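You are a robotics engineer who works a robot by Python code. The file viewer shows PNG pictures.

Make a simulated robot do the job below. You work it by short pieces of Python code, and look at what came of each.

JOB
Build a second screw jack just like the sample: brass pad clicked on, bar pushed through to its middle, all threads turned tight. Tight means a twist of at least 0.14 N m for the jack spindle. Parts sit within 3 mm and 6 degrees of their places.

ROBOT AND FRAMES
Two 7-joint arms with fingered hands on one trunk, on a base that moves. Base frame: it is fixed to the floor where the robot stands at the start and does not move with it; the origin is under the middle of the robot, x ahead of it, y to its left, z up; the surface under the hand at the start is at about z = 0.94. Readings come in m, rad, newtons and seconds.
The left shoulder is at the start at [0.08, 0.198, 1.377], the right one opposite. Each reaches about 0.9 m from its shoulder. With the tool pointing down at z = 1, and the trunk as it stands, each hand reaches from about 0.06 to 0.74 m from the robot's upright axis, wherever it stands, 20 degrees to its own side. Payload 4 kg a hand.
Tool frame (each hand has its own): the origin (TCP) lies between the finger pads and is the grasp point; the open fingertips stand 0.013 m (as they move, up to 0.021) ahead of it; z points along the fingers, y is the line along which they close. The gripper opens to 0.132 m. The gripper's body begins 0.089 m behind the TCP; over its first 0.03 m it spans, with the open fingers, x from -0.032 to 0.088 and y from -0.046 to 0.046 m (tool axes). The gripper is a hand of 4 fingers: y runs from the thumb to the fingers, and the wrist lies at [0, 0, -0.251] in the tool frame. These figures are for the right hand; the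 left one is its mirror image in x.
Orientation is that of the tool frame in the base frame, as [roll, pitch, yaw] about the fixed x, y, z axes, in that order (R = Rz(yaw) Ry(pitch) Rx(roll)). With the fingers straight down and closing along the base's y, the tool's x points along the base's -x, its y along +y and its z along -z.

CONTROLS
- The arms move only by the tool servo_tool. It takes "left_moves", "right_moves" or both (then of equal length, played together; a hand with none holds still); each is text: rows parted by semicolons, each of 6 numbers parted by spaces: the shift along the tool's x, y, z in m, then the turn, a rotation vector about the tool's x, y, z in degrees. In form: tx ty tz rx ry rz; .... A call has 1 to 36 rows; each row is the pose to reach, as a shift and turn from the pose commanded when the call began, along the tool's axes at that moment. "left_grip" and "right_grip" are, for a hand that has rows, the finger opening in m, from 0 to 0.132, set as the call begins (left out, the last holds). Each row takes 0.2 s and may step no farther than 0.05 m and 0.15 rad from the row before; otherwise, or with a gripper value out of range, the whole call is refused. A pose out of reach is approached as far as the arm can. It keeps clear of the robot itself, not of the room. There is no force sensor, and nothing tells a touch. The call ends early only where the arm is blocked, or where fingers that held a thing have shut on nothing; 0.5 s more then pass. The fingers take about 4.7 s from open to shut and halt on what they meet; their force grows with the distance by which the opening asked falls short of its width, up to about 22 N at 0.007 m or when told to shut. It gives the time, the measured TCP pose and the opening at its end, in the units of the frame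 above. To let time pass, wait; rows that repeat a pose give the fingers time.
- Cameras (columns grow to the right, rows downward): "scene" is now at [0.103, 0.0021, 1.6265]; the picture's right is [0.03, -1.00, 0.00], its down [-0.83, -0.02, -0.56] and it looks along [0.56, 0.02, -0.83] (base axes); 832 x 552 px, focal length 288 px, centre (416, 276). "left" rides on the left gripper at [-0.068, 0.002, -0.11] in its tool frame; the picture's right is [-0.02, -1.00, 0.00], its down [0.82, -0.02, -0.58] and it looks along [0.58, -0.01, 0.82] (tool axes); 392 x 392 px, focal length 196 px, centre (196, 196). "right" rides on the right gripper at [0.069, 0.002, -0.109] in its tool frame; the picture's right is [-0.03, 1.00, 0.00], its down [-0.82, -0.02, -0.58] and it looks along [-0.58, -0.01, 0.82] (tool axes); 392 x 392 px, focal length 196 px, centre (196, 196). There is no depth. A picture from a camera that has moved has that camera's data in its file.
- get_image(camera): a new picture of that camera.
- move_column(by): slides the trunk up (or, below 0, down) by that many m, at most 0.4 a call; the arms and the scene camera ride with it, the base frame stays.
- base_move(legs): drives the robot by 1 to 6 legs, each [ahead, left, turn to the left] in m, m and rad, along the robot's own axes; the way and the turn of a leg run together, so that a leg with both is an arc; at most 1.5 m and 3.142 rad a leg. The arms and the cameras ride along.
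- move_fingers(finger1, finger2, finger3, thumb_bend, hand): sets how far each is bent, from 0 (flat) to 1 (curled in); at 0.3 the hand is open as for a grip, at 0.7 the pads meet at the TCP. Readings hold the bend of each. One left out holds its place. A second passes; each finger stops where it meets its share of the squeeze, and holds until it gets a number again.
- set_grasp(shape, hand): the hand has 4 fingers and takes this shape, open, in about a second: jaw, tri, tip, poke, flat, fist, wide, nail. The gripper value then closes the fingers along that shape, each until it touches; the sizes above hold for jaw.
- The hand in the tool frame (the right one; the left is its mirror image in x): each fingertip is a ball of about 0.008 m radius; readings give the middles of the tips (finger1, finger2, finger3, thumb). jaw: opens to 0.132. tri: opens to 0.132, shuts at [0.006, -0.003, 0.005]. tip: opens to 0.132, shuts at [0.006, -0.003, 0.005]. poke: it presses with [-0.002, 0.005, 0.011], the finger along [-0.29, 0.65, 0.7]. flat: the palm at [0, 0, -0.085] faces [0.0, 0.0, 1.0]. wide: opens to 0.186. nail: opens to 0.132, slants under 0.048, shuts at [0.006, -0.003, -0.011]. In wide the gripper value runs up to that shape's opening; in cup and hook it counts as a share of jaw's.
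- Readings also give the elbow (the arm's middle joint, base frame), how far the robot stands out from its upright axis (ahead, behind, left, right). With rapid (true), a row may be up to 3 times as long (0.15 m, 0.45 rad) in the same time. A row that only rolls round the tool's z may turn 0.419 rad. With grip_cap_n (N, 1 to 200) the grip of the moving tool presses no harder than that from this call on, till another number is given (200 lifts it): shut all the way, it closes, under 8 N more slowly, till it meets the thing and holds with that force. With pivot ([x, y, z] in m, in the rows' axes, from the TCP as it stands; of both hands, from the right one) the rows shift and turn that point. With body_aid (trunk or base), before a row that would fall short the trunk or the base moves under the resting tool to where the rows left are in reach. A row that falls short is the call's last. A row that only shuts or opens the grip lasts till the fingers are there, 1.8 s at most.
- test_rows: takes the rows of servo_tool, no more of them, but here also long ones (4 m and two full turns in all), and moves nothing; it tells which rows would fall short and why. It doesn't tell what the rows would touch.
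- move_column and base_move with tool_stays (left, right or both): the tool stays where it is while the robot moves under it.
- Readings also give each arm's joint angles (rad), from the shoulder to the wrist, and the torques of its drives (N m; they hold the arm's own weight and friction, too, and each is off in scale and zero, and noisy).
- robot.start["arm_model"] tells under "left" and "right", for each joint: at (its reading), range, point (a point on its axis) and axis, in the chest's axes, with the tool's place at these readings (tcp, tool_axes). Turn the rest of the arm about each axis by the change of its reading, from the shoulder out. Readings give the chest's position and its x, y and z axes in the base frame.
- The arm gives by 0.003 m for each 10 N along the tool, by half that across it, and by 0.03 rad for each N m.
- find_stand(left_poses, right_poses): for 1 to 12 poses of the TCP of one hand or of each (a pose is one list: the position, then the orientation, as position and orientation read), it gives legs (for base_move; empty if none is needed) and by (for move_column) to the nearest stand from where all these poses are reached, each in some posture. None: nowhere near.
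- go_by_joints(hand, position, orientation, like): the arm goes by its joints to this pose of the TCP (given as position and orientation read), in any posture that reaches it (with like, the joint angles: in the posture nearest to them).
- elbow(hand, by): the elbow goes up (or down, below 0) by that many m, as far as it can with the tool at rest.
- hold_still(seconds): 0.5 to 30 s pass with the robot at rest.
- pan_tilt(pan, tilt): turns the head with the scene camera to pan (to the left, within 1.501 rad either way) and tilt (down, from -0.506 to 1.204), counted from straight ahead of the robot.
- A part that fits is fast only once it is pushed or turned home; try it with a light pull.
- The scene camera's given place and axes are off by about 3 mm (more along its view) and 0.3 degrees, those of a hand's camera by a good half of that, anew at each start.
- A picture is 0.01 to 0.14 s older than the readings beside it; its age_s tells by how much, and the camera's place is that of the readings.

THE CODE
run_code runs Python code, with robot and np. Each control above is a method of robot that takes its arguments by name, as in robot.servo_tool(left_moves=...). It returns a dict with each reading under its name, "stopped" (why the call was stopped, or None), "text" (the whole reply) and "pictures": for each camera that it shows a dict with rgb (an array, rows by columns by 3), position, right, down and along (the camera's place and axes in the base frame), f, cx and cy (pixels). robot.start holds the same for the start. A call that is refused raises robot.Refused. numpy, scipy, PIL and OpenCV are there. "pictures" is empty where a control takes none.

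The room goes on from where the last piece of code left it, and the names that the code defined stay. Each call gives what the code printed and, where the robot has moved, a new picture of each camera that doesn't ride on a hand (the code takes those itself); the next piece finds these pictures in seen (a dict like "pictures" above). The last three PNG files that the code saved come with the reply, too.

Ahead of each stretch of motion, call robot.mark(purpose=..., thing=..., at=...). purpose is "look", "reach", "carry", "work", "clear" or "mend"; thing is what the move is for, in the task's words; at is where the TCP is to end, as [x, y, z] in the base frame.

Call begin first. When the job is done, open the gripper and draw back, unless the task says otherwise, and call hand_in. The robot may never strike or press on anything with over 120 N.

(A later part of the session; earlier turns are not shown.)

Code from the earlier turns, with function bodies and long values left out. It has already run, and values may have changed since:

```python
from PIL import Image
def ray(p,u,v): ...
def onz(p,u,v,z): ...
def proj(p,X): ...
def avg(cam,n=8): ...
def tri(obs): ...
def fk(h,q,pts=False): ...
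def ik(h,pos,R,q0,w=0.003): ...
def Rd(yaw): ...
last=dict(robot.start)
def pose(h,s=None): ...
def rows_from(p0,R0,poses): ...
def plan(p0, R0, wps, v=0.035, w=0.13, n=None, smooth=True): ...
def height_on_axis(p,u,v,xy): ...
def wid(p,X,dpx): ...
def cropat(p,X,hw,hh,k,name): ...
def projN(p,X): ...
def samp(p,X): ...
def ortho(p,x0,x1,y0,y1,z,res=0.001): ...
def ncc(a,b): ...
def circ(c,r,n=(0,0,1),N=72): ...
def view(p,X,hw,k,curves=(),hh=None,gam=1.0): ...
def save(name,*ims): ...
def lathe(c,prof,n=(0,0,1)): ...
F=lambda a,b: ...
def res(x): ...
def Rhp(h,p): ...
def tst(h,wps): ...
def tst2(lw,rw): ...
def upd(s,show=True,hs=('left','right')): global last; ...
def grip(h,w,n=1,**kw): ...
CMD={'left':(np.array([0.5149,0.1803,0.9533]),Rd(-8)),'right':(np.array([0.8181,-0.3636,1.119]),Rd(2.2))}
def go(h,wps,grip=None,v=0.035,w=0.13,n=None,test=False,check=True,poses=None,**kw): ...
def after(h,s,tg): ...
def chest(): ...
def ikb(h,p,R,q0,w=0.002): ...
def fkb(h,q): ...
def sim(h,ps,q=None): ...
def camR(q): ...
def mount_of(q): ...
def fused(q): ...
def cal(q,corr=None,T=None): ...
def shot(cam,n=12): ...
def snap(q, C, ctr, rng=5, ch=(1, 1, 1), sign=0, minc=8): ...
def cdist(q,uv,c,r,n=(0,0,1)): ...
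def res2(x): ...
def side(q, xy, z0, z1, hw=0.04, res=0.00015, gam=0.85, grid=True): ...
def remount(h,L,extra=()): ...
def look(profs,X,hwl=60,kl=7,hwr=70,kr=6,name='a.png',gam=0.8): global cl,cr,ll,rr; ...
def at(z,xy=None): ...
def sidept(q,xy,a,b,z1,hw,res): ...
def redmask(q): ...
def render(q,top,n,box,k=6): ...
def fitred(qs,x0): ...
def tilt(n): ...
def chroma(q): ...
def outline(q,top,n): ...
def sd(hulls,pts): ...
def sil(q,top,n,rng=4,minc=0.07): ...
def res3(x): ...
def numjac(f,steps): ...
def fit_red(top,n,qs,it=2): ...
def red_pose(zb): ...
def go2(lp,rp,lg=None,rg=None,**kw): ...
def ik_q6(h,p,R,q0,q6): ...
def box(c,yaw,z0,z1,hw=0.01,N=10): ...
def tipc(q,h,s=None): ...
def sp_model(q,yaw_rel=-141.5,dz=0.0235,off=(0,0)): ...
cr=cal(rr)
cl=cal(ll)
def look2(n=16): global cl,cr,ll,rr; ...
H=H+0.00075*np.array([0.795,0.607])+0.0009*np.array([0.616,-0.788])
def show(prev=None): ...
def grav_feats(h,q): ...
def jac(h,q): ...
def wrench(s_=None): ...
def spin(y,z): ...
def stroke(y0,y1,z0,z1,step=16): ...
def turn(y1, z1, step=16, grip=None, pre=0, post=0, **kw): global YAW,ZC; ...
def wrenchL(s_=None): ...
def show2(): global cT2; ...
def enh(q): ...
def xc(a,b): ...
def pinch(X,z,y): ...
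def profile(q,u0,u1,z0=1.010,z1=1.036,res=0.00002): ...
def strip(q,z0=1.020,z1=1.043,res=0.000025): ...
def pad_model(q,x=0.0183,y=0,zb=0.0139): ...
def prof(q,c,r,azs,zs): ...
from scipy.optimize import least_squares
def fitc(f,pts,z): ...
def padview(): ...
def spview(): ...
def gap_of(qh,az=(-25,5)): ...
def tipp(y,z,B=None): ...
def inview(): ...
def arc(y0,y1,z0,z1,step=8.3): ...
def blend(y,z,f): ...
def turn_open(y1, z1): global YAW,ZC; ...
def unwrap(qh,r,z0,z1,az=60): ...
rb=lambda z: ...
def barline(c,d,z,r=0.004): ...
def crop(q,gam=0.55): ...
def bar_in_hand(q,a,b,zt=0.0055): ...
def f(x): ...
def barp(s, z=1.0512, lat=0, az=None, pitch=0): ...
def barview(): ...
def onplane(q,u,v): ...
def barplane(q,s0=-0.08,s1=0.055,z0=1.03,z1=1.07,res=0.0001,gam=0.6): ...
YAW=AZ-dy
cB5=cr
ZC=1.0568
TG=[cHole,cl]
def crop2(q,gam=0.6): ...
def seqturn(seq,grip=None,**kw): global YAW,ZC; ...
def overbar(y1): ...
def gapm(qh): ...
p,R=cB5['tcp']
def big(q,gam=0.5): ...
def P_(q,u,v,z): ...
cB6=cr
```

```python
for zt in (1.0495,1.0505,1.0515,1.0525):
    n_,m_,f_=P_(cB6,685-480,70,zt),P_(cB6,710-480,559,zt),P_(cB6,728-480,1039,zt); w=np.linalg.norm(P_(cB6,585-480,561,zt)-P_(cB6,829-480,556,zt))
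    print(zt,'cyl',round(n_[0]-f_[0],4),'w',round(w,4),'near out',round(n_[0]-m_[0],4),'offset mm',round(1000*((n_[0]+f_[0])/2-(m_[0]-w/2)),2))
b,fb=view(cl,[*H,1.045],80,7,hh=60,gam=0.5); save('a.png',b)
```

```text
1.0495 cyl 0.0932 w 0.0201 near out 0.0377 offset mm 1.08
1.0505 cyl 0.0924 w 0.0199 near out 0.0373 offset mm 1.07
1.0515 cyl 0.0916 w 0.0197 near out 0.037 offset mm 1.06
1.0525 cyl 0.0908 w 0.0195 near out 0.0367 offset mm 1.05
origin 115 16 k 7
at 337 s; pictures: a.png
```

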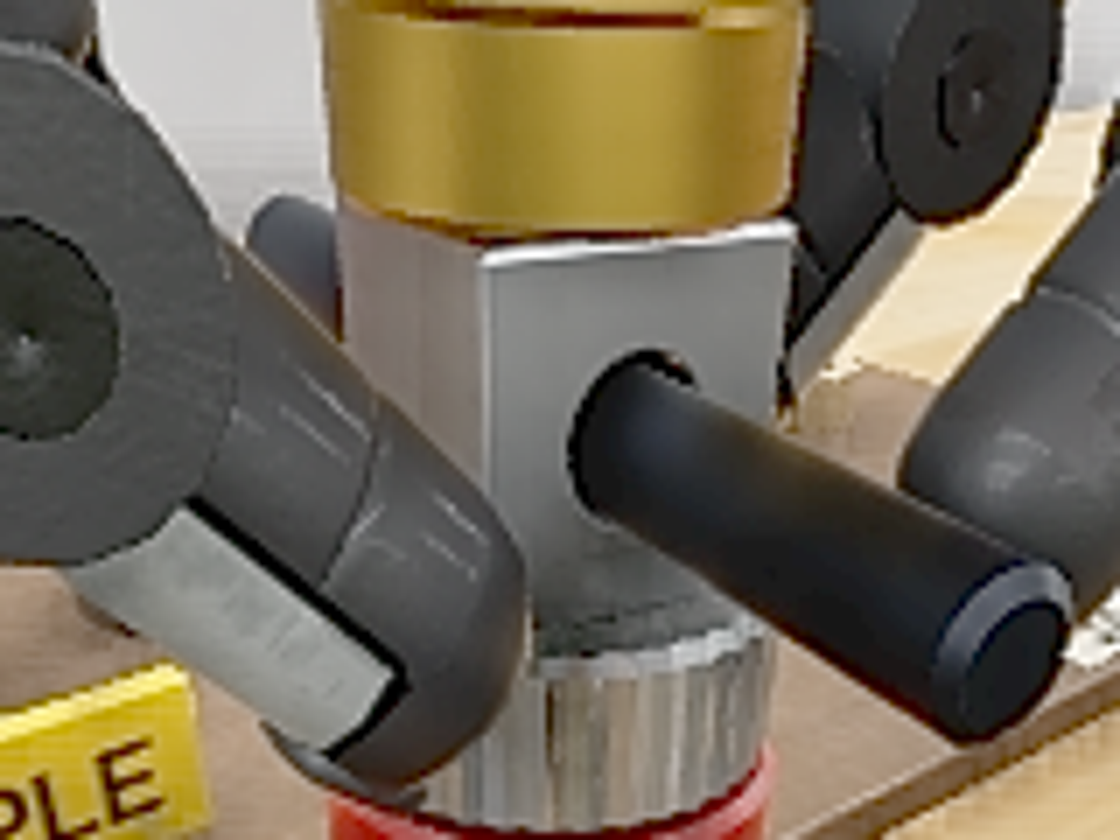

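```python
q=cB6
for nm,(u,v),z,r in [('collar top right',(893-480,565),1.0362,0),('collar top left',(542-480,568),1.0362,0),('head bottom edge',(790-480,488),1.0366,0.0098),('hole side',(754-480,545),1.0466,0.0098),('hole top',(710-480,562),1.0512,0.0098),('head top corner',(832-480,606),1.0566,0.0098),('pad bottom',(712-480,577),1.0575,0.0128),('pad groove',(712-480,628),1.0648,0.0128),('pad top near',(712-480,688),1.071,0.012),('pad top far',(714-480,960),1.071,-0.012),('pad top near',(712-480,688),1.073,0.012),('pad top far',(714-480,960),1.073,-0.012),('bar near',(685-480,70),1.050,0),('bar far',(728-480,1039),1.050,0)]:
    X=P_(q,u,v,z); print(nm,'axis x mm',round(1000*(X[0]-r),2),round(1000*X[1],1))
# left camera
c1,c2=onz(*fb(485,258),1.0562),onz(*fb(793,230),1.0562); print(c1,c2,np.linalg.norm(c1-c2))
obs=[(485,256),(794,228),(497,668),(770,612),(336,206)]
def fm(x):
    a=np.radians(x[0]); u=np.array([np.cos(a),np.sin(a),0]); n=np.array([-u[1],u[0],0]); c=np.array(x[1:4]); h=0.0098
    P=[c+h*u-h*n,c+h*u+h*n,c+h*u-h*n-[0,0,0.0198],c+h*u+h*n-[0,0,0.0198],c-h*u-h*n]
    return np.concatenate([(proj(cl,X)-np.array(fb(*o)[1:]))*w_ for X,o,w_ in zip(P,obs,(1,1,0.2,1,1))])
r=least_squares(fm,[157,0.59,0.181,1.056]); print(r.x,r.fun.round(1))
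a=np.radians(r.x[0]); u=np.array([np.cos(a),np.sin(a),0]); c=r.x[1:4]-[0,0,0.0102]
o,d=ray(*fb(1016,668)); ts=np.linalg.lstsq(np.c_[u,-d],o-c,rcond=None); print('front end from axis',ts[0],np.sqrt(ts[1]))
o,d=ray(*fb(283,243)); ts=np.linalg.lstsq(np.c_[u,-d],o-c,rcond=None); print('rear end from axis',ts[0],np.sqrt(ts[1]))
```

```text
collar top right axis x mm 1.49 15.5
collar top left axis x mm 2.07 -16.8
head bottom edge axis x mm -0.1 6.1
hole side axis x mm -0.42 2.8
hole top axis x mm 0.55 -0.8
head top corner axis x mm -0.71 8.8
pad bottom axis x mm -0.36 -0.5
pad groove axis x mm -0.58 -0.4
pad top near axis x mm -1.0 -0.4
pad top far axis x mm -2.93 -1.1
pad top near axis x mm 0.29 -0.3
pad top far axis x mm -1.08 -1.0
bar near axis x mm 47.48 -1.2
bar far axis x mm -45.34 -0.9
[0.58509634 0.19454019 1.0562    ] [0.57771013 0.17743608 1.0562    ] 0.018630799996482615
[157.3610622    0.59035784   0.1816654    1.05583877] [ 0.1  1.5  1.5  1.1 -0.2 -0.2 -1.7 -0.8 -0.2 -2.2]
front end from axis [0.04129323 0.06902842] [0.00077441]
rear end from axis [-0.04736109  0.14220854] [0.00047383]
at 337 s; pictures: none, as the robot has not moved
```

```python
hd=r.x.copy()
edge=[(740,405),(800,438),(880,481),(1000,545),(640,533),(700,572),(800,638),(900,705)]
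rim=[(936,668),(1025,562),(965,743),(965,592),(1071,612)]
hole=[(568,455),(650,351),(590,385),(590,512),(695,378)]
def cdist(o_,d_,c,n,rad):
    X=o_+d_*((c-o_)@n)/(d_@n); return np.linalg.norm(X-c)-rad
a=np.radians(hd[0]); uh=np.array([np.cos(a),np.sin(a),0]); nh=np.array([-uh[1],uh[0],0]); fc_=hd[1:4]+0.0098*uh
rh=least_squares(lambda x:[cdist(*ray(*fb(*o)),fc_+x[0]*nh-[0,0,x[1]],uh,x[2]) for o in hole],[0,0.01,0.0047]); print('hole',rh.x,rh.fun.round(5))
c0=hd[1:4]+rh.x[0]*nh-[0,0,rh.x[1]+0.0003]
def fbm(x):
    u=np.array([np.cos(np.radians(x[0])),np.sin(np.radians(x[0])),x[1]]); u/=np.linalg.norm(u); c=c0+x[4]*nh+[0,0,x[5]]; out=[]
    for o in edge:
        o_,d_=ray(*fb(*o)); m=np.cross(u,d_); out.append(abs((o_-c)@m)/np.linalg.norm(m)-x[2])
    out+=[cdist(*ray(*fb(*o)),c+x[3]*u,u,x[2]) for o in rim]
    return np.r_[out,0.3*x[4],0.3*x[5]]*1000
rb_=least_squares(fbm,[157,0,0.00375,0.044,0,0],x_scale=[1,.01,.001,.001,.001,.001]); print(rb_.x,rb_.fun.round(2))
sc=shot('scene',40)
a,fs=view(sc,[0.79,0.155,1.06],20,20,gam=0.8); b,fl=view(cl,[0.79,0.155,1.06],50,8,hh=25,gam=0.7); save('a.png',a,b)
```

```text
hole [-0.0002711   0.00893957  0.00450132] [ 4.e-05 -8.e-05  3.e-05 -4.e-05  6.e-05]
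[1.55169213e+02 2.10574228e-02 3.72772559e-03 4.22889077e-02
 3.78125462e-05 1.91330029e-04] [ 0.15  0.04 -0.06 -0.17  0.04  0.01 -0.01  0.01 -0.32 -0.02  0.08  0.3
 -0.06  0.01  0.06]
origin 357 216 k 20
origin 0 0 k 8
at 337 s; pictures: a.png
```

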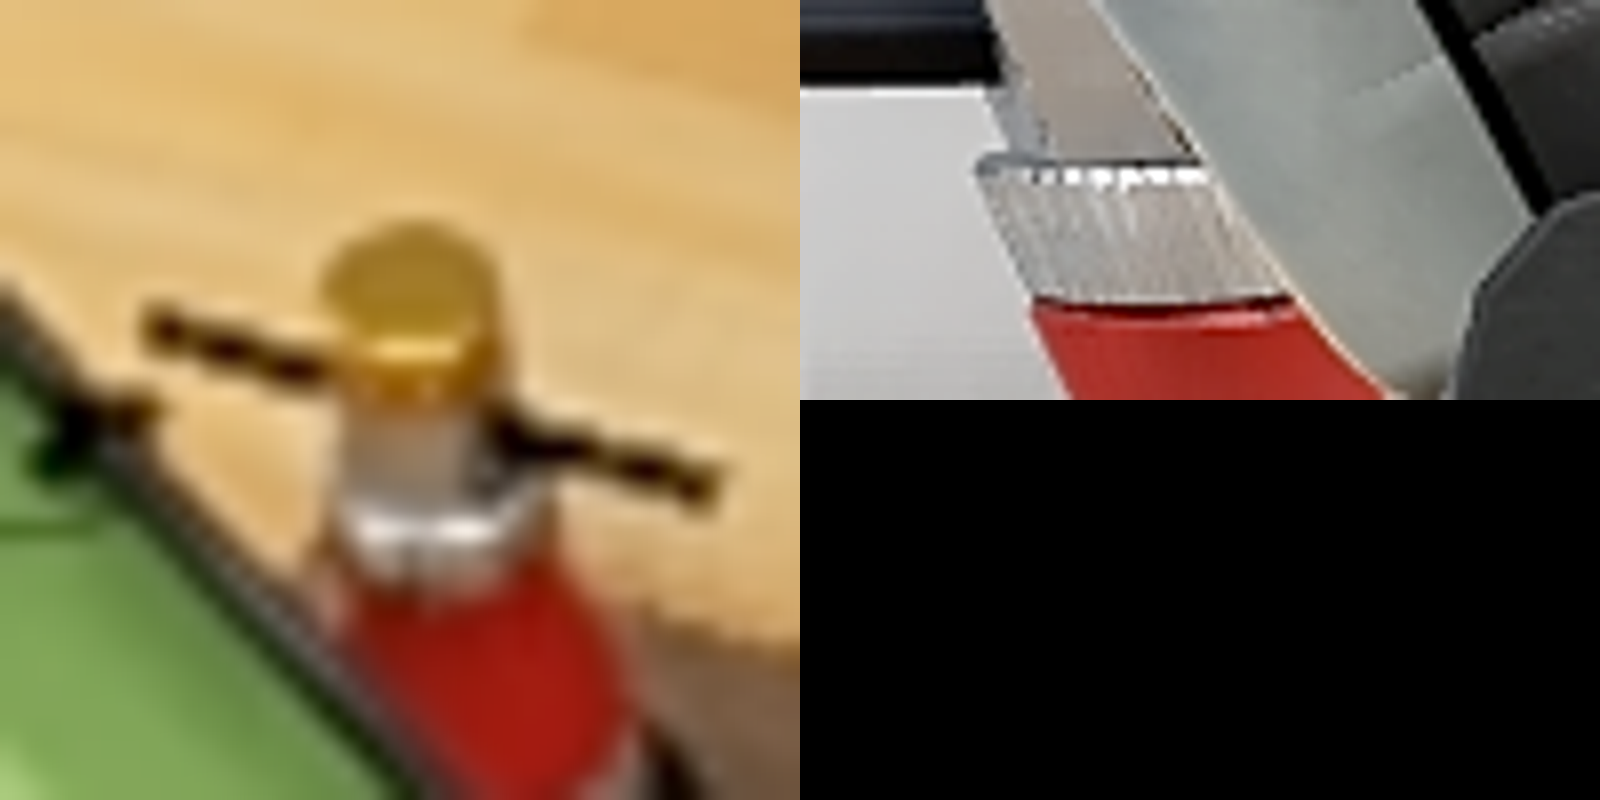

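```python
p0,R0=CMD['right']; clB=cl
robot.mark(purpose='work',thing='bar',at=(p0+R0@[-0.0015,-0.0008,0.0006]).tolist())
ps=[(p0+R0@np.array([0.0007,-0.0008,0.0002]),R0)]*3+[(p0+R0@np.array([0.0007,-0.0008,0.0007]),R0)]*3+[(p0+R0@np.array([x,-0.0008,0.0007]),R0) for x in (-0.0004,-0.0015)]
go('right',None,poses=ps[:6],grip=0.0,grip_cap_n=8)
print(last['right_fingertips'],wrench())
if last['right_width']>0.007: grip('right',0.0)
go('right',None,poses=ps[6:])
print(last['right_fingertips'],wrench())
look2(40)
save('a.png',big(cB6,0.4),big(cr,0.4)); save('b.png',view(clB,[*H,1.045],80,6,hh=60,gam=0.5)[0],view(cl,[*H,1.045],80,6,hh=60,gam=0.5)[0])
```

```text
t 338.8 stopped None chest [0.1683, -0.0864, 1.4278]
right [0.5918, 0.1808, 1.0514] [3.135, 0.002, -0.411] w 0.0029 q [-0.787, 0.443, 0.805, 0.595, 2.272, 2.342, -1.063] tau [-0.37, 13.99, 15.25, 6.22, -0.18, 0.02, 0.02]
right meas-cmd mm/deg [ 0.68 -0.66 -0.38 -0.3   0.26 -0.05]
[[0.0181, 0.0096, 0.0054], [-0.0173, 0.0093, 0.0054], [-0.0182, -0.0093, 0.0053], [0.019, -0.0088, 0.0057]] [-0.28 -0.54  0.48 -0.06 -0.04 -0.03]
t 339.7 stopped None chest [0.1689, -0.0867, 1.4278]
right [0.5916, 0.1809, 1.0513] [3.135, 0.001, -0.409] w 0.003 q [-0.789, 0.443, 0.805, 0.595, 2.271, 2.342, -1.063] tau [-2.33, 13.27, 15.44, 6.61, 0.68, 0.62, 0.1]
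right meas-cmd mm/deg [ 2.5  -1.44 -0.48 -0.32  0.2   0.07]
[[0.0181, 0.0096, 0.0054], [-0.0177, 0.0085, 0.006], [-0.0182, -0.0093, 0.0053], [0.019, -0.0088, 0.0057]] [-3.25  1.64  0.34 -0.02 -0.08 -0.11]
origin 115 16 k 6
origin 115 16 k 6
at 340 s; pictures: scene, a.png, b.png
```

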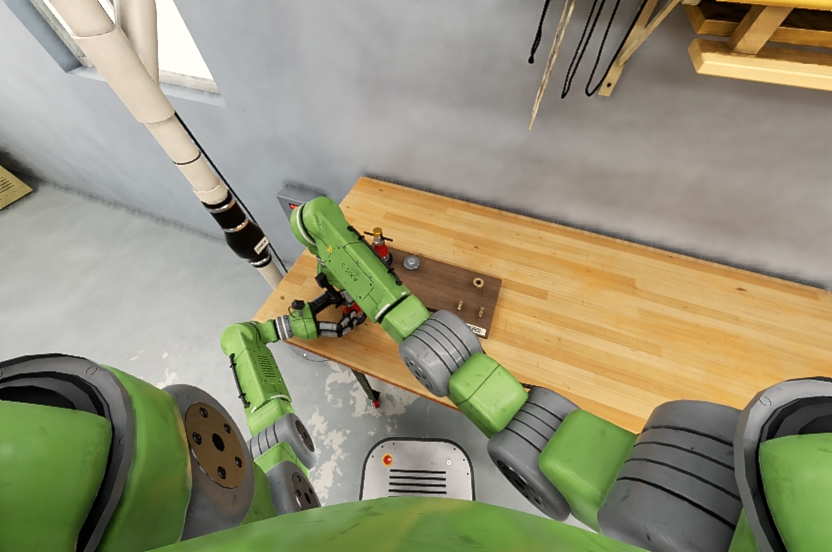

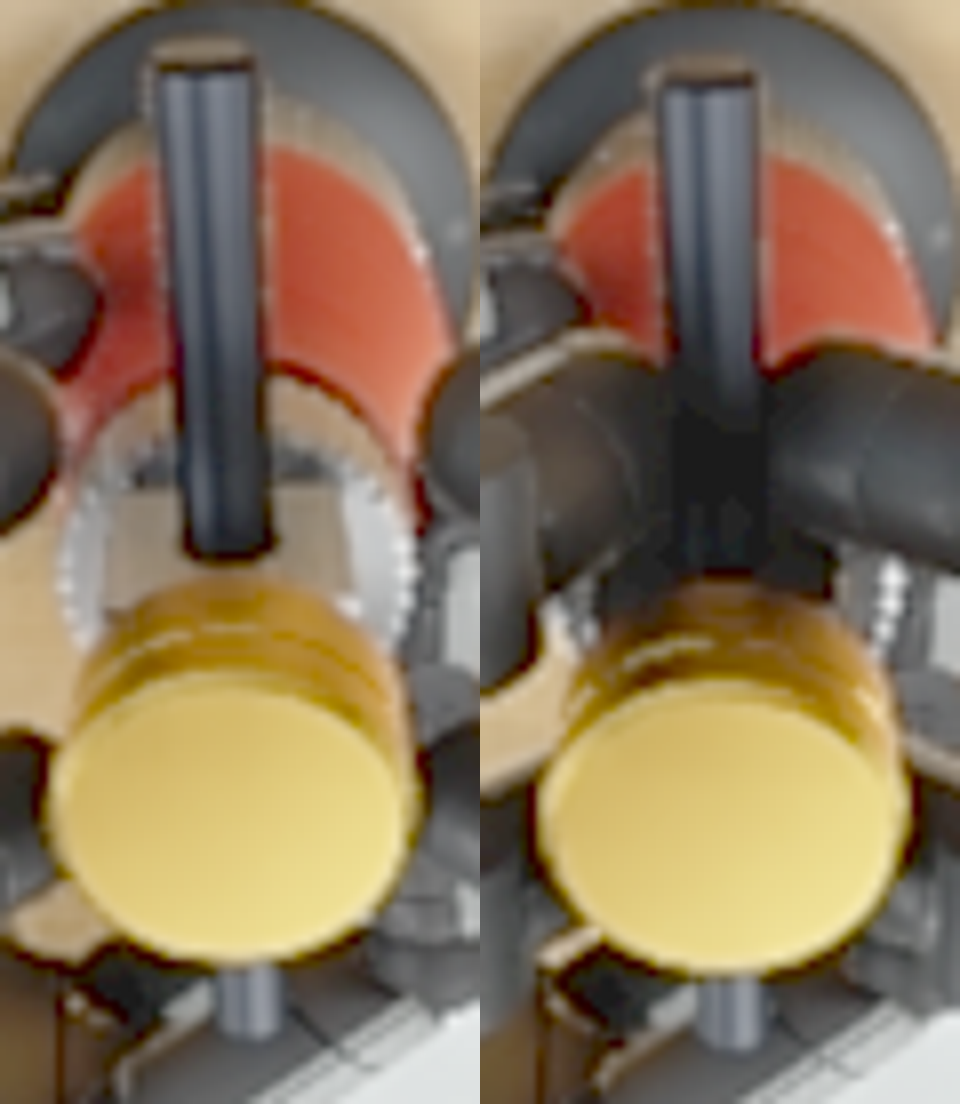

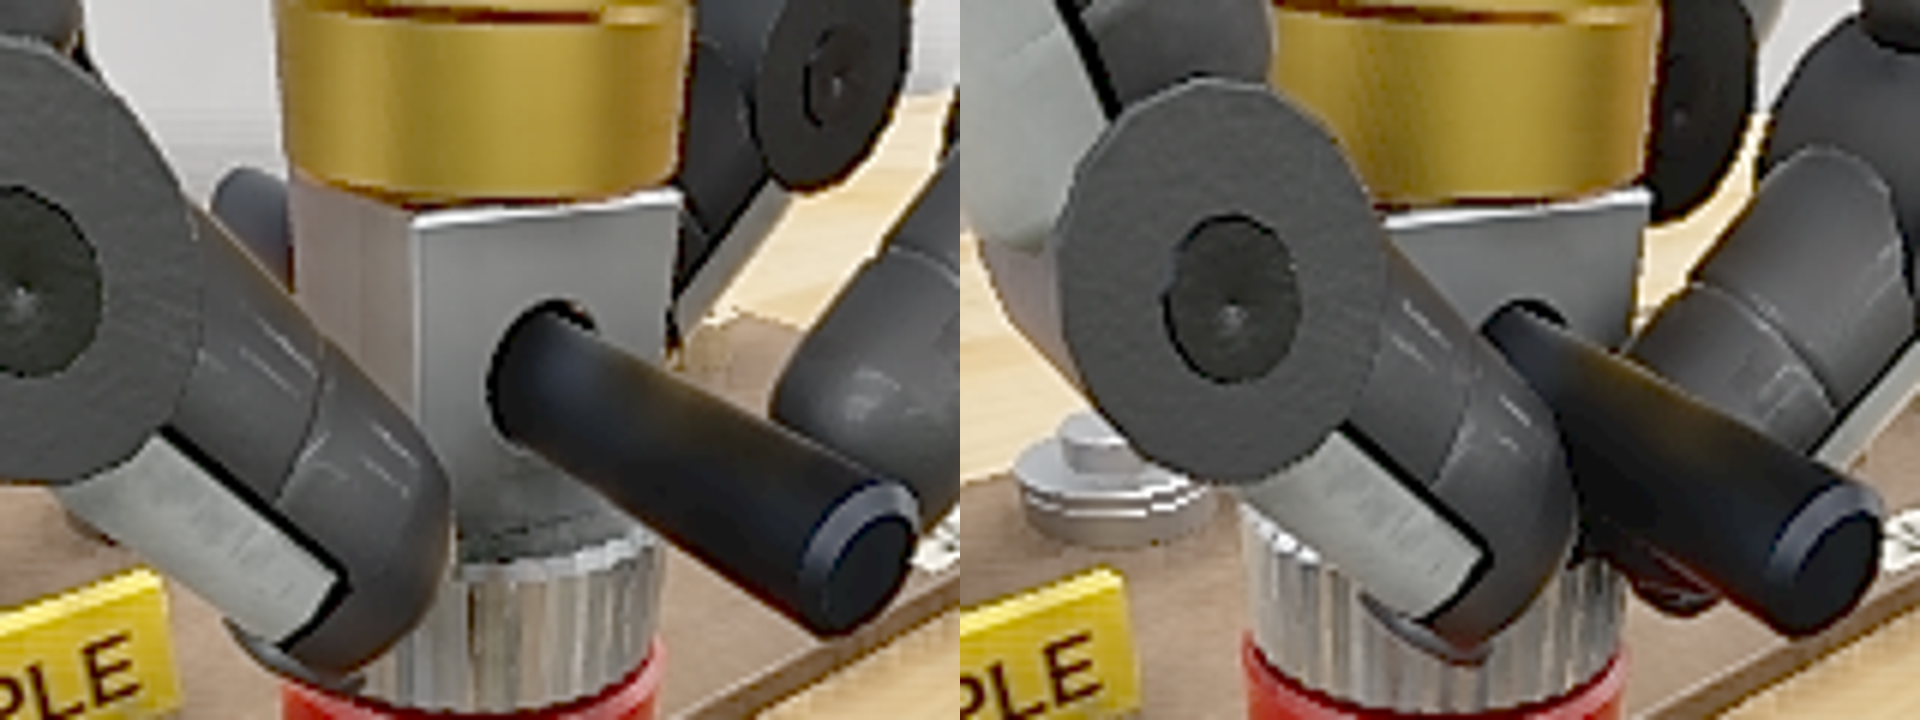

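```python
go('right',None,poses=[(p0+R0@np.array([-0.0018,-0.0006,-0.0002]),R0),(p0+R0@np.array([-0.0026,-0.0006,-0.0004]),R0)])
print(last['right_fingertips'],wrench())
look2(40)
save('a.png',big(cB6,0.4),big(cr,0.4)); save('b.png',view(clB,[*H,1.045],80,6,hh=60,gam=0.5)[0],view(cl,[*H,1.045],80,6,hh=60,gam=0.5)[0])
```

```text
t 340.6 stopped None chest [0.1701, -0.0872, 1.426]
right [0.5914, 0.1814, 1.0509] [3.133, -0.001, -0.407] w 0.003 q [-0.792, 0.44, 0.808, 0.595, 2.265, 2.344, -1.063] tau [-3.57, 14.33, 16.47, 6.7, 1.28, 1.18, 0.14]
right meas-cmd mm/deg [ 3.38 -1.2  -1.98 -0.47  0.14  0.18]
[[0.0181, 0.0096, 0.0054], [-0.0177, 0.0085, 0.006], [-0.0182, -0.0093, 0.0053], [0.019, -0.0088, 0.0057]] [-5.74  2.35  2.39 -0.03 -0.05 -0.15]
origin 115 16 k 6
origin 115 16 k 6
at 341 s; pictures: scene, a.png, b.png
```

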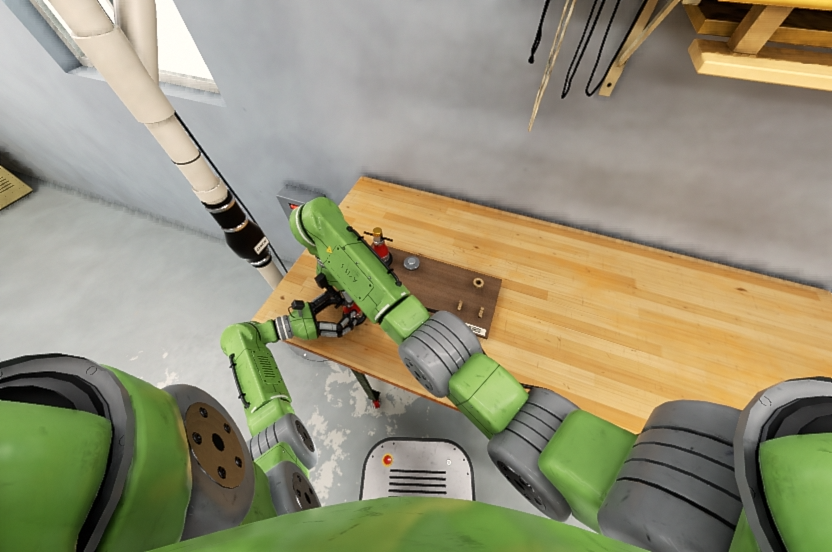

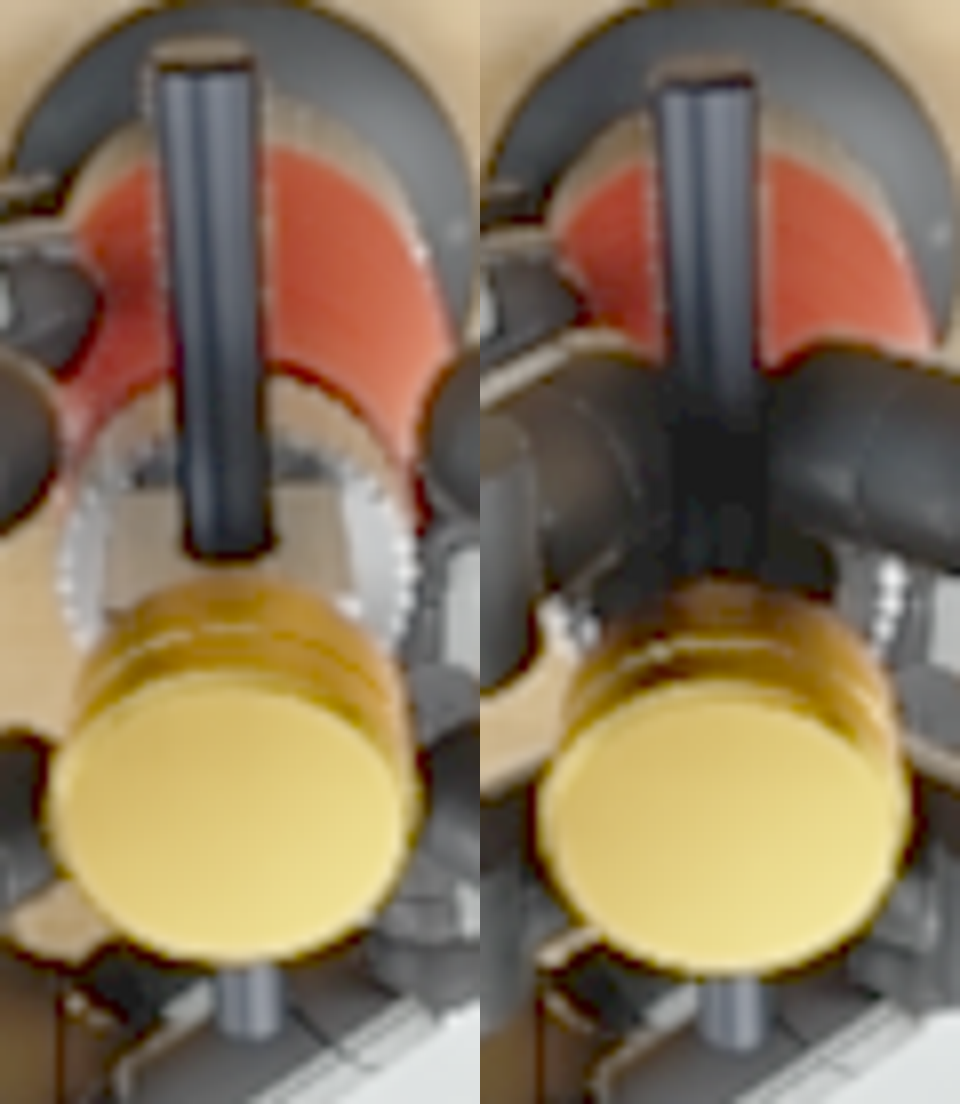

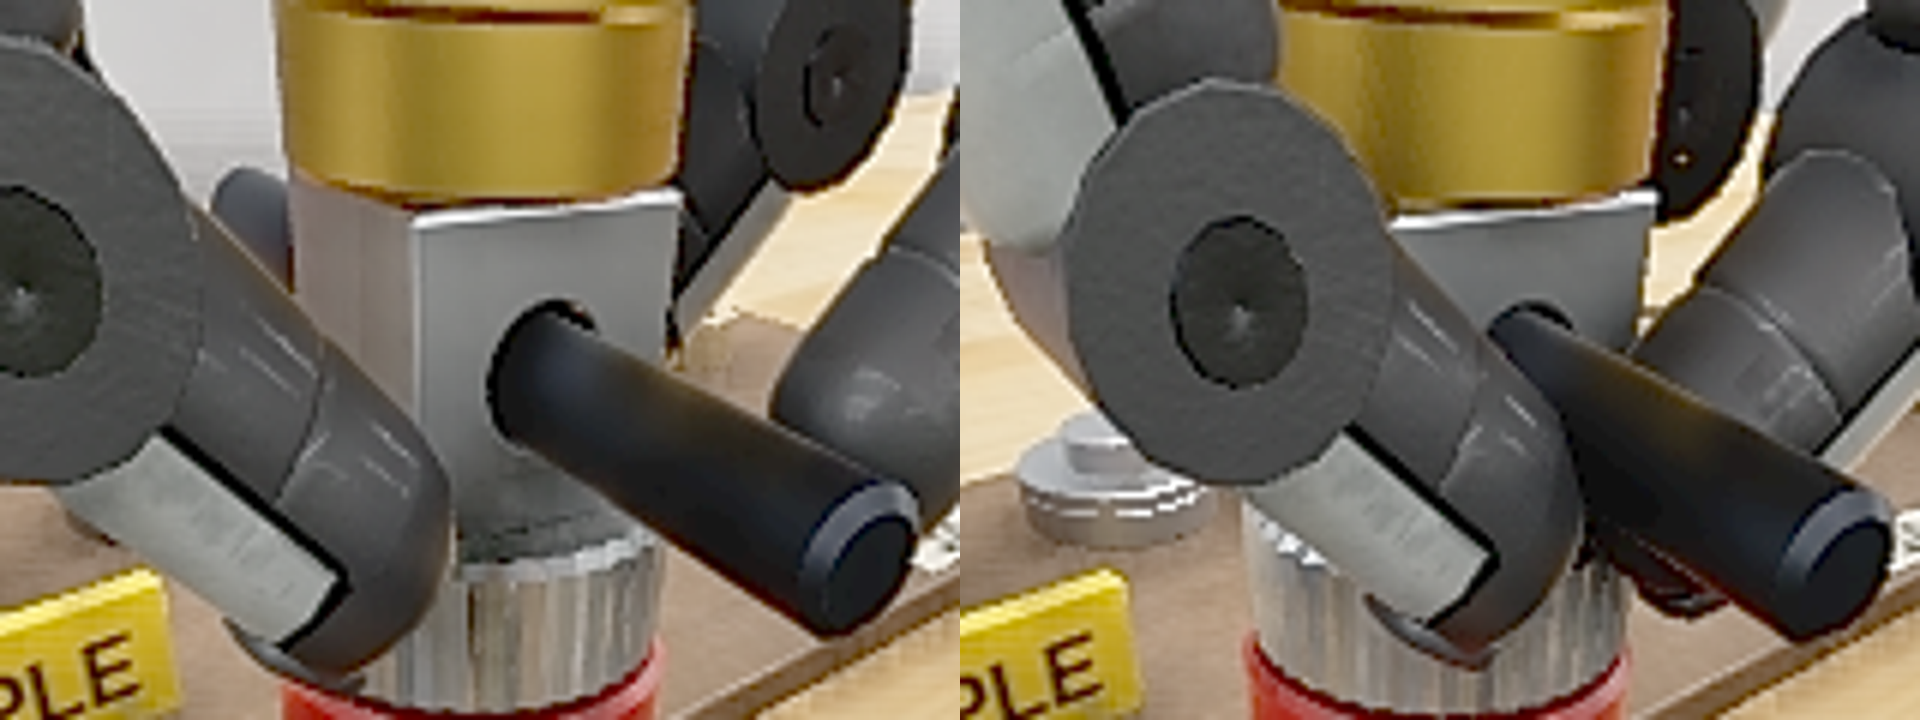

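```python
robot.mark(purpose='reach',thing='bar',at=(p0+R0@[0.049,0,0]).tolist())
def bp(x,y=-0.0008,z=0.0): return (p0+R0@np.array([x,y,z]),R0)
ps=[bp(0.0003)]*2+[bp(0.0005,z=-0.0005),bp(0.001,z=-0.001)]+[bp(x,-0.0008,-0.001) for x in (0.003,0.008,0.017,0.028,0.039)]+[bp(0.046,-0.0009,0),bp(0.049,-0.001,0.0008)]
go('right',None,poses=ps,grip=0.032)
look2(40); cB7=cr; clC=cl; print(wrench())
def big2(q,gam=0.45): return np.array(Image.fromarray((255*(q['rgb'][170:280,166:226]/255.)**gam).astype(np.uint8)).resize((540,990),Image.BICUBIC))
save('a.png',big2(cr)); save('b.png',view(clB,[*H,1.045],80,6,hh=60,gam=0.5)[0],view(cl,[*H,1.045],80,6,hh=60,gam=0.5)[0])
```

```text
t 343.3 stopped None chest [0.1684, -0.0867, 1.4271]
right [0.6368, 0.1631, 1.0513] [3.14, 0.004, -0.409] w 0.0318 q [-0.7, 0.506, 0.75, 0.562, 2.306, 2.295, -1.121] tau [-0.23, 13.08, 15.25, 6.6, -0.12, -0.07, 0.05]
right meas-cmd mm/deg [ 1.31  0.71 -0.38  0.01  0.25  0.07]
[ 0.07  0.04 -0.7   0.01 -0.05 -0.06]
origin 115 16 k 6
origin 115 16 k 6
at 343 s; pictures: scene, a.png, b.png
```

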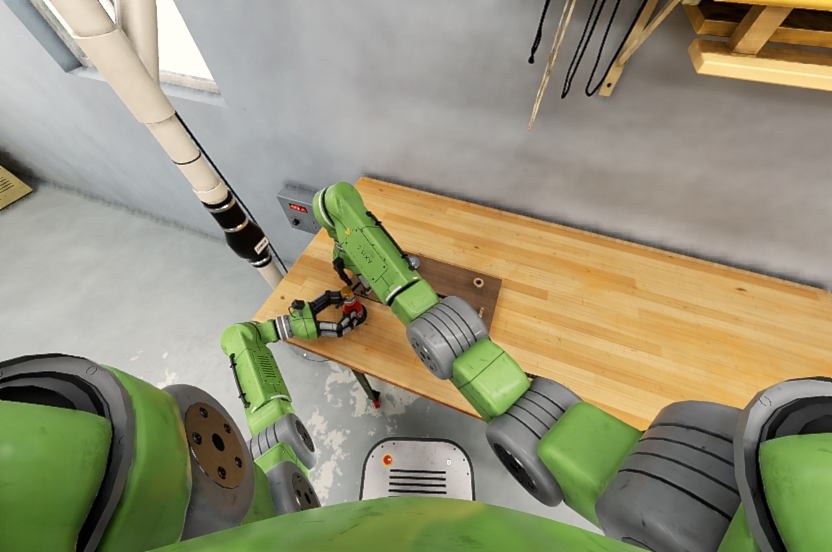

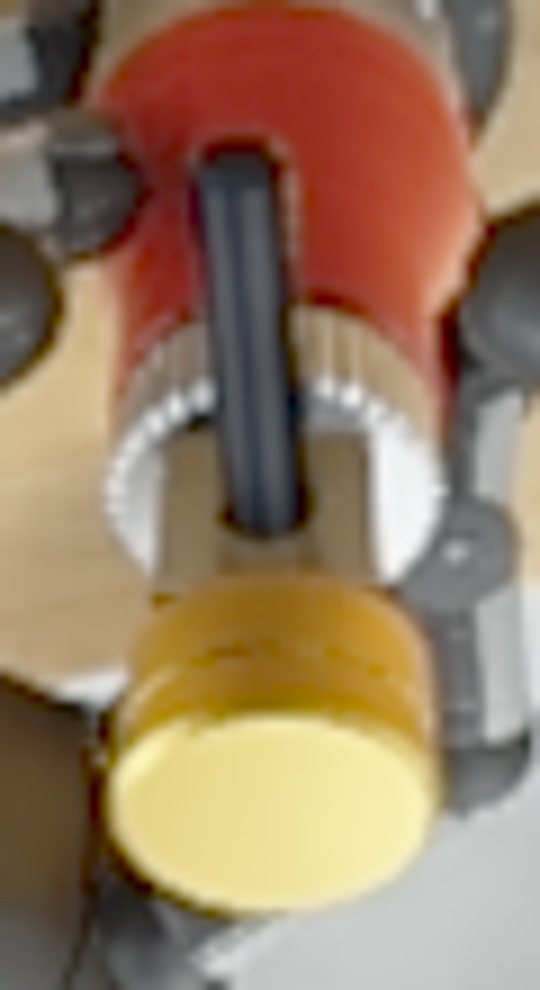

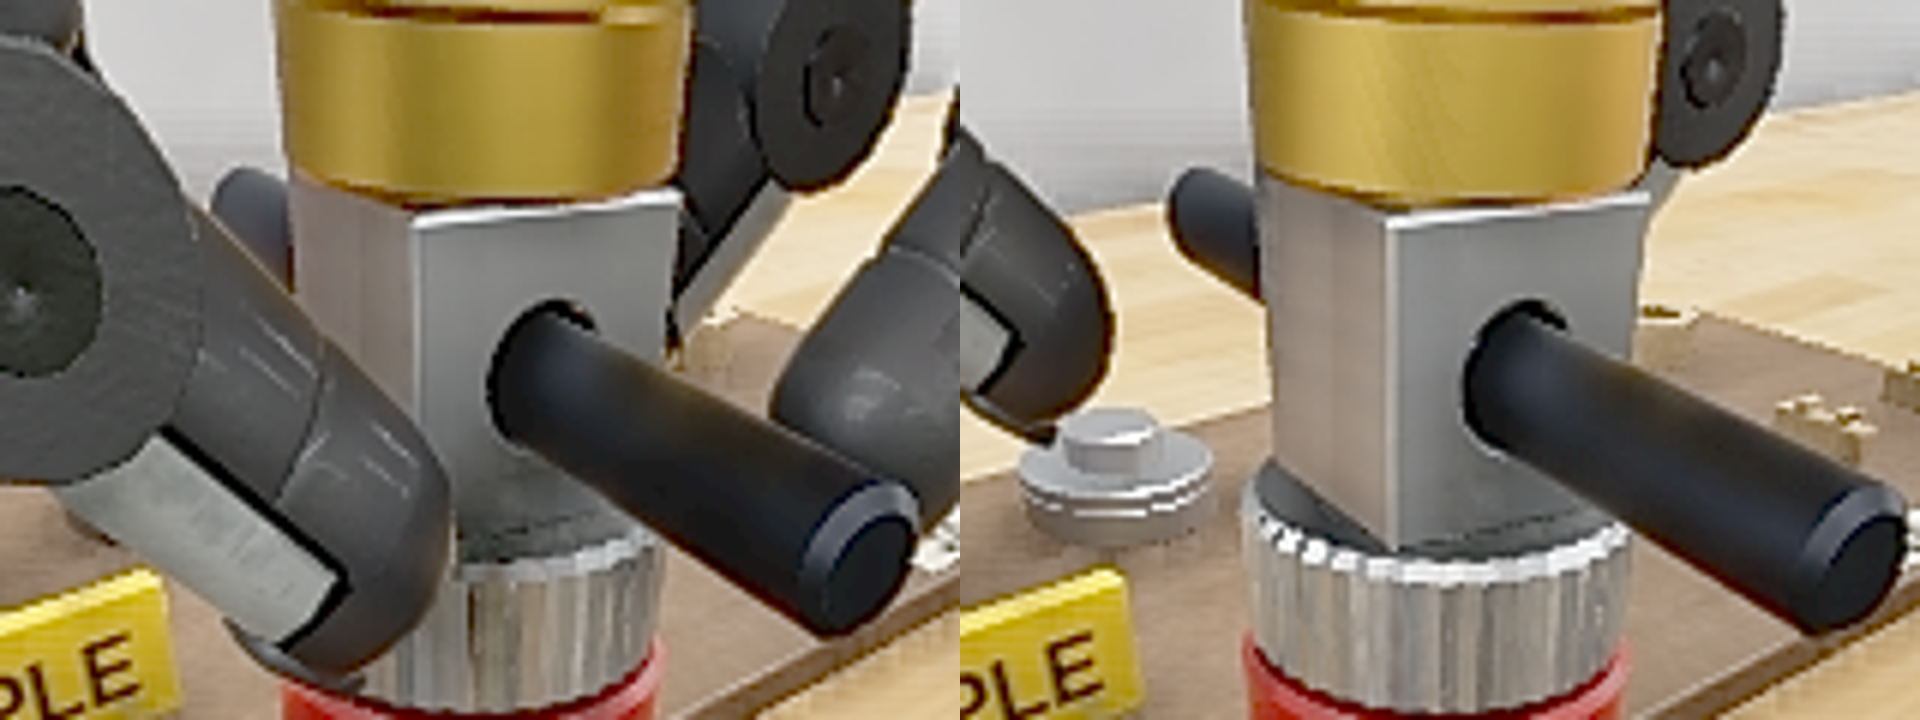

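```python
def P2(q,u,v,z):
    X=onz(q,166+u/9,170+v/9,z); p,R=q['tcp']; return R.T@(X-p)
print('rear out',(P2(cB7,236,170,1.0505)-P2(cB7,266,533,1.0505))[0],'w',np.linalg.norm(P2(cB7,160,533,1.0505)-P2(cB7,376,533,1.0505)))
robot.mark(purpose='work',thing='bar',at=bp(0.047)[0].tolist())
go('right',None,poses=[bp(0.049,-0.0013,0.001)]*6,grip=0.0,grip_cap_n=8)
if last['right_width']>0.007: grip('right',0.0)
print(last['right_fingertips'],wrench())
look2(30); cB8=cr
go('right',None,poses=[bp(0.048,-0.0013,0.0012),bp(0.0470,-0.0013,0.0012)])
look2(30); print(last['right_fingertips'],wrench())
save('a.png',big2(cB7),big2(cB8),big2(cr)); save('b.png',view(clC,[*H,1.045],90,5,hh=60,gam=0.5)[0],view(cl,[*H,1.045],90,5,hh=60,gam=0.5)[0])
```

```text
rear out 0.03857429252480733 w 0.019178844257286613
t 346.0 stopped None chest [0.1684, -0.0867, 1.4271]
right [0.6367, 0.1631, 1.051] [3.14, 0.002, -0.409] w 0.0 q [-0.7, 0.506, 0.75, 0.562, 2.306, 2.295, -1.121] tau [-0.15, 14.32, 15.65, 6.57, -0.04, -0.01, -0.01]
right meas-cmd mm/deg [ 1.09  0.44 -0.48 -0.04  0.14  0.07]
[[0.0181, 0.007, 0.0052], [-0.0179, 0.0073, 0.0048], [-0.0178, -0.0106, 0.0051], [0.0187, -0.0057, 0.0048]] [-0.09 -0.09  0.61  0.01  0.01 -0.  ]
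t 346.8 stopped None chest [0.1686, -0.0868, 1.4271]
right [0.6345, 0.1635, 1.0513] [3.14, 0.002, -0.409] w 0.0007 q [-0.703, 0.503, 0.754, 0.564, 2.304, 2.297, -1.119] tau [-0.86, 13.73, 16.14, 6.32, 0.3, 0.19, 0.05]
right meas-cmd mm/deg [ 0.72  0.04  0.02 -0.04  0.14  0.07]
[[0.0181, 0.007, 0.0052], [-0.0179, 0.0079, 0.0049], [-0.0178, -0.0106, 0.0051], [0.0187, -0.0057, 0.0048]] [-1.02  0.99  0.04  0.02  0.   -0.06]
origin 105 16 k 5
origin 105 16 k 5
at 347 s; pictures: scene, a.png, b.png
```

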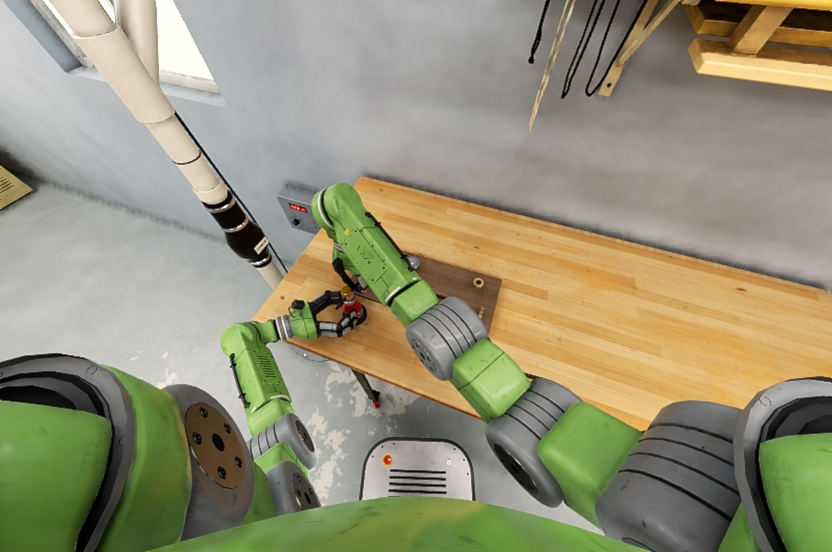

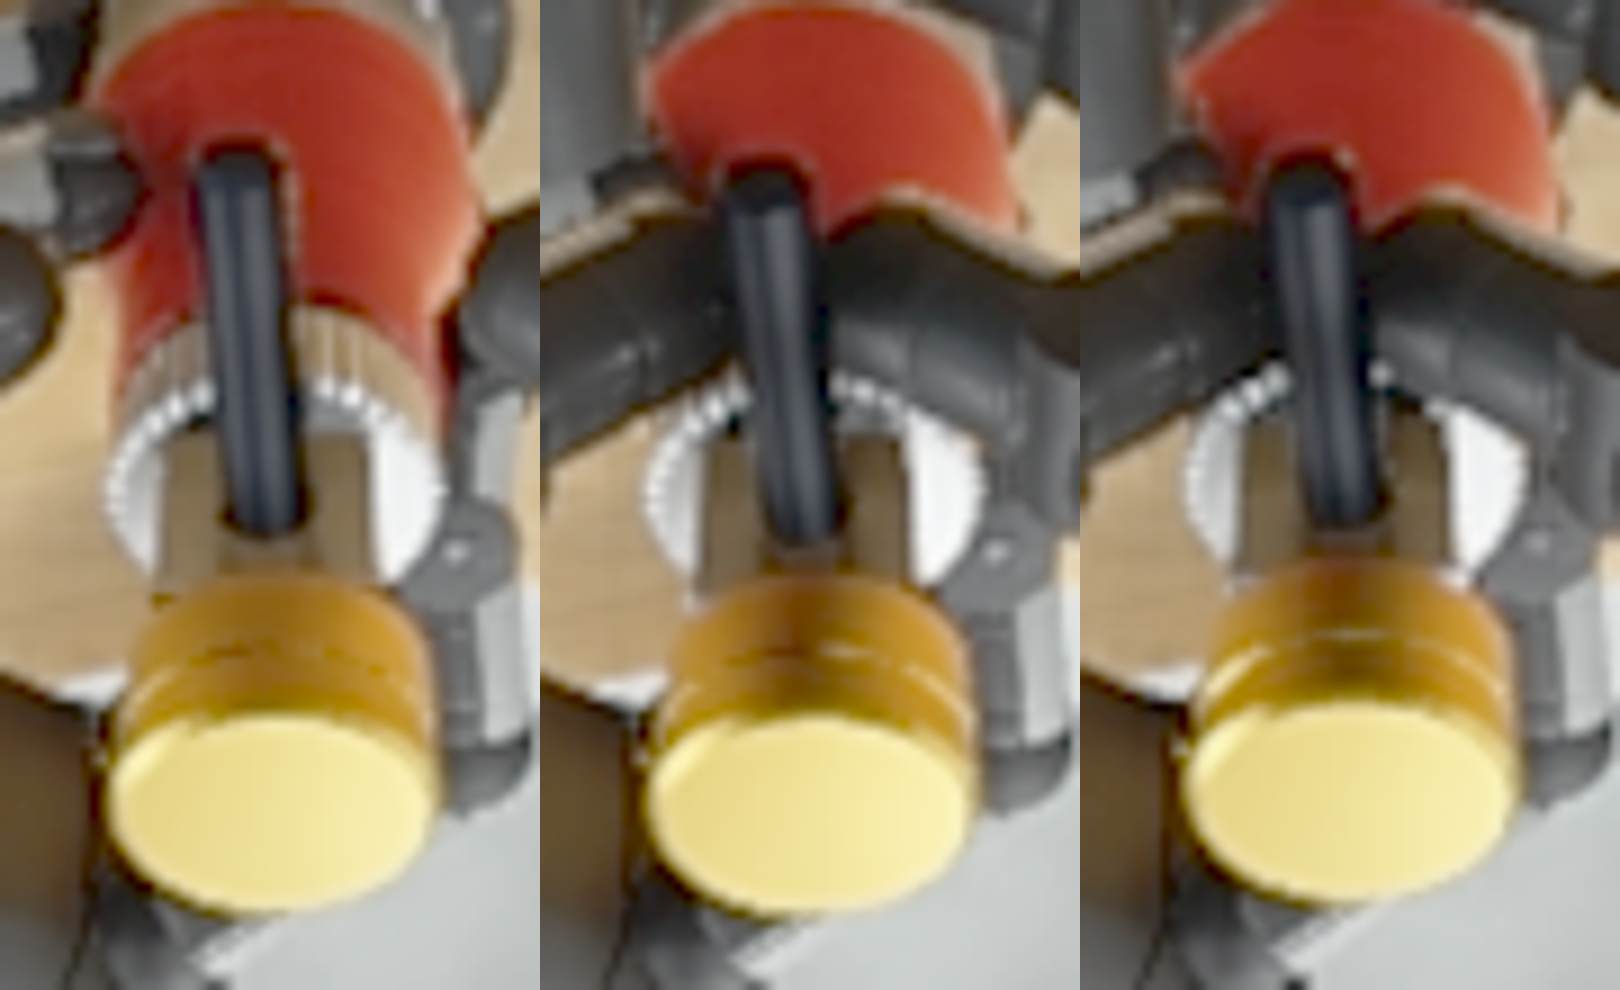

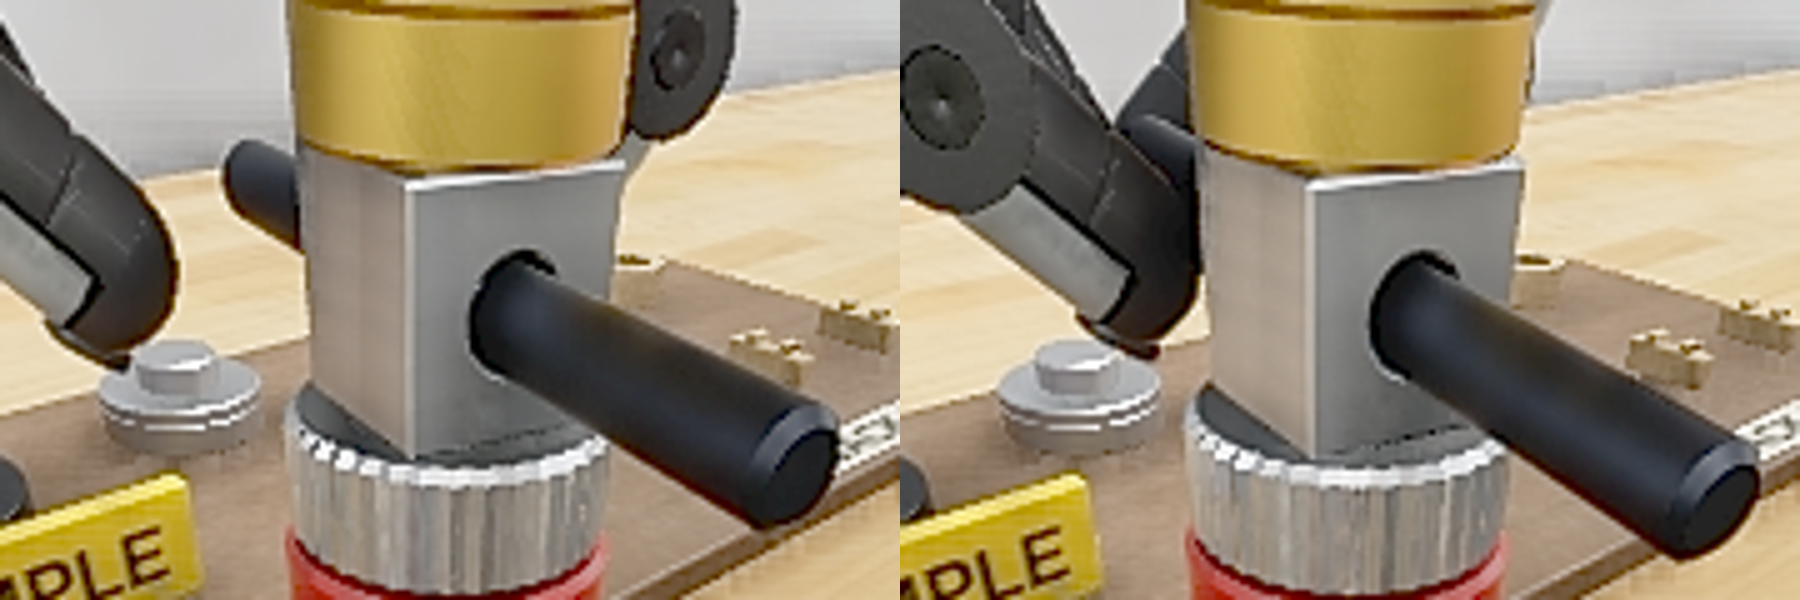

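```python
go('right',None,poses=[bp(0.0464,-0.0010,0.0018)])
robot.mark(purpose='clear',thing='bar',at=[0.66,0.0,1.13])
go('right',None,poses=[bp(0.0464,-0.0010,0.0018)]*2+[bp(0.0466,-0.0010,0.001),bp(0.047,-0.001,-0.001)],grip=0.03)
look2(40); cB9=cr; print(last['right_fingertips'],wrench())
save('a.png',big2(cB7),big2(cB9)); b,fb=view(cl,[*(H+[-0.005,0]),1.045],90,7,hh=60,gam=0.5); save('b.png',b)
```

```text
t 347.2 stopped None chest [0.1686, -0.0869, 1.4271]
right [0.6345, 0.1636, 1.0513] [3.14, 0.002, -0.409] w 0.0006 q [-0.703, 0.503, 0.754, 0.564, 2.304, 2.297, -1.117] tau [-1.06, 14.18, 15.92, 6.4, 0.26, 0.18, 0.0]
right meas-cmd mm/deg [ 1.39  0.18  0.62 -0.04  0.14  0.07]
t 348.9 stopped None chest [0.1683, -0.0867, 1.4271]
right [0.6339, 0.1642, 1.0521] [3.14, 0.002, -0.411] w 0.029 q [-0.705, 0.503, 0.757, 0.564, 2.3, 2.302, -1.119] tau [-0.45, 13.56, 15.07, 6.26, -0.07, 0.04, -0.05]
right meas-cmd mm/deg [ 0.24  1.02 -1.38 -0.04  0.14 -0.05]
[[0.0185, 0.0226, 0.0049], [-0.0181, 0.0225, 0.0049], [-0.0185, -0.0224, 0.0049], [0.0192, -0.0235, 0.0062]] [-0.57 -0.49 -0.22 -0.02 -0.04  0.04]
origin 115 19 k 7
at 349 s; pictures: scene, a.png, b.png
```

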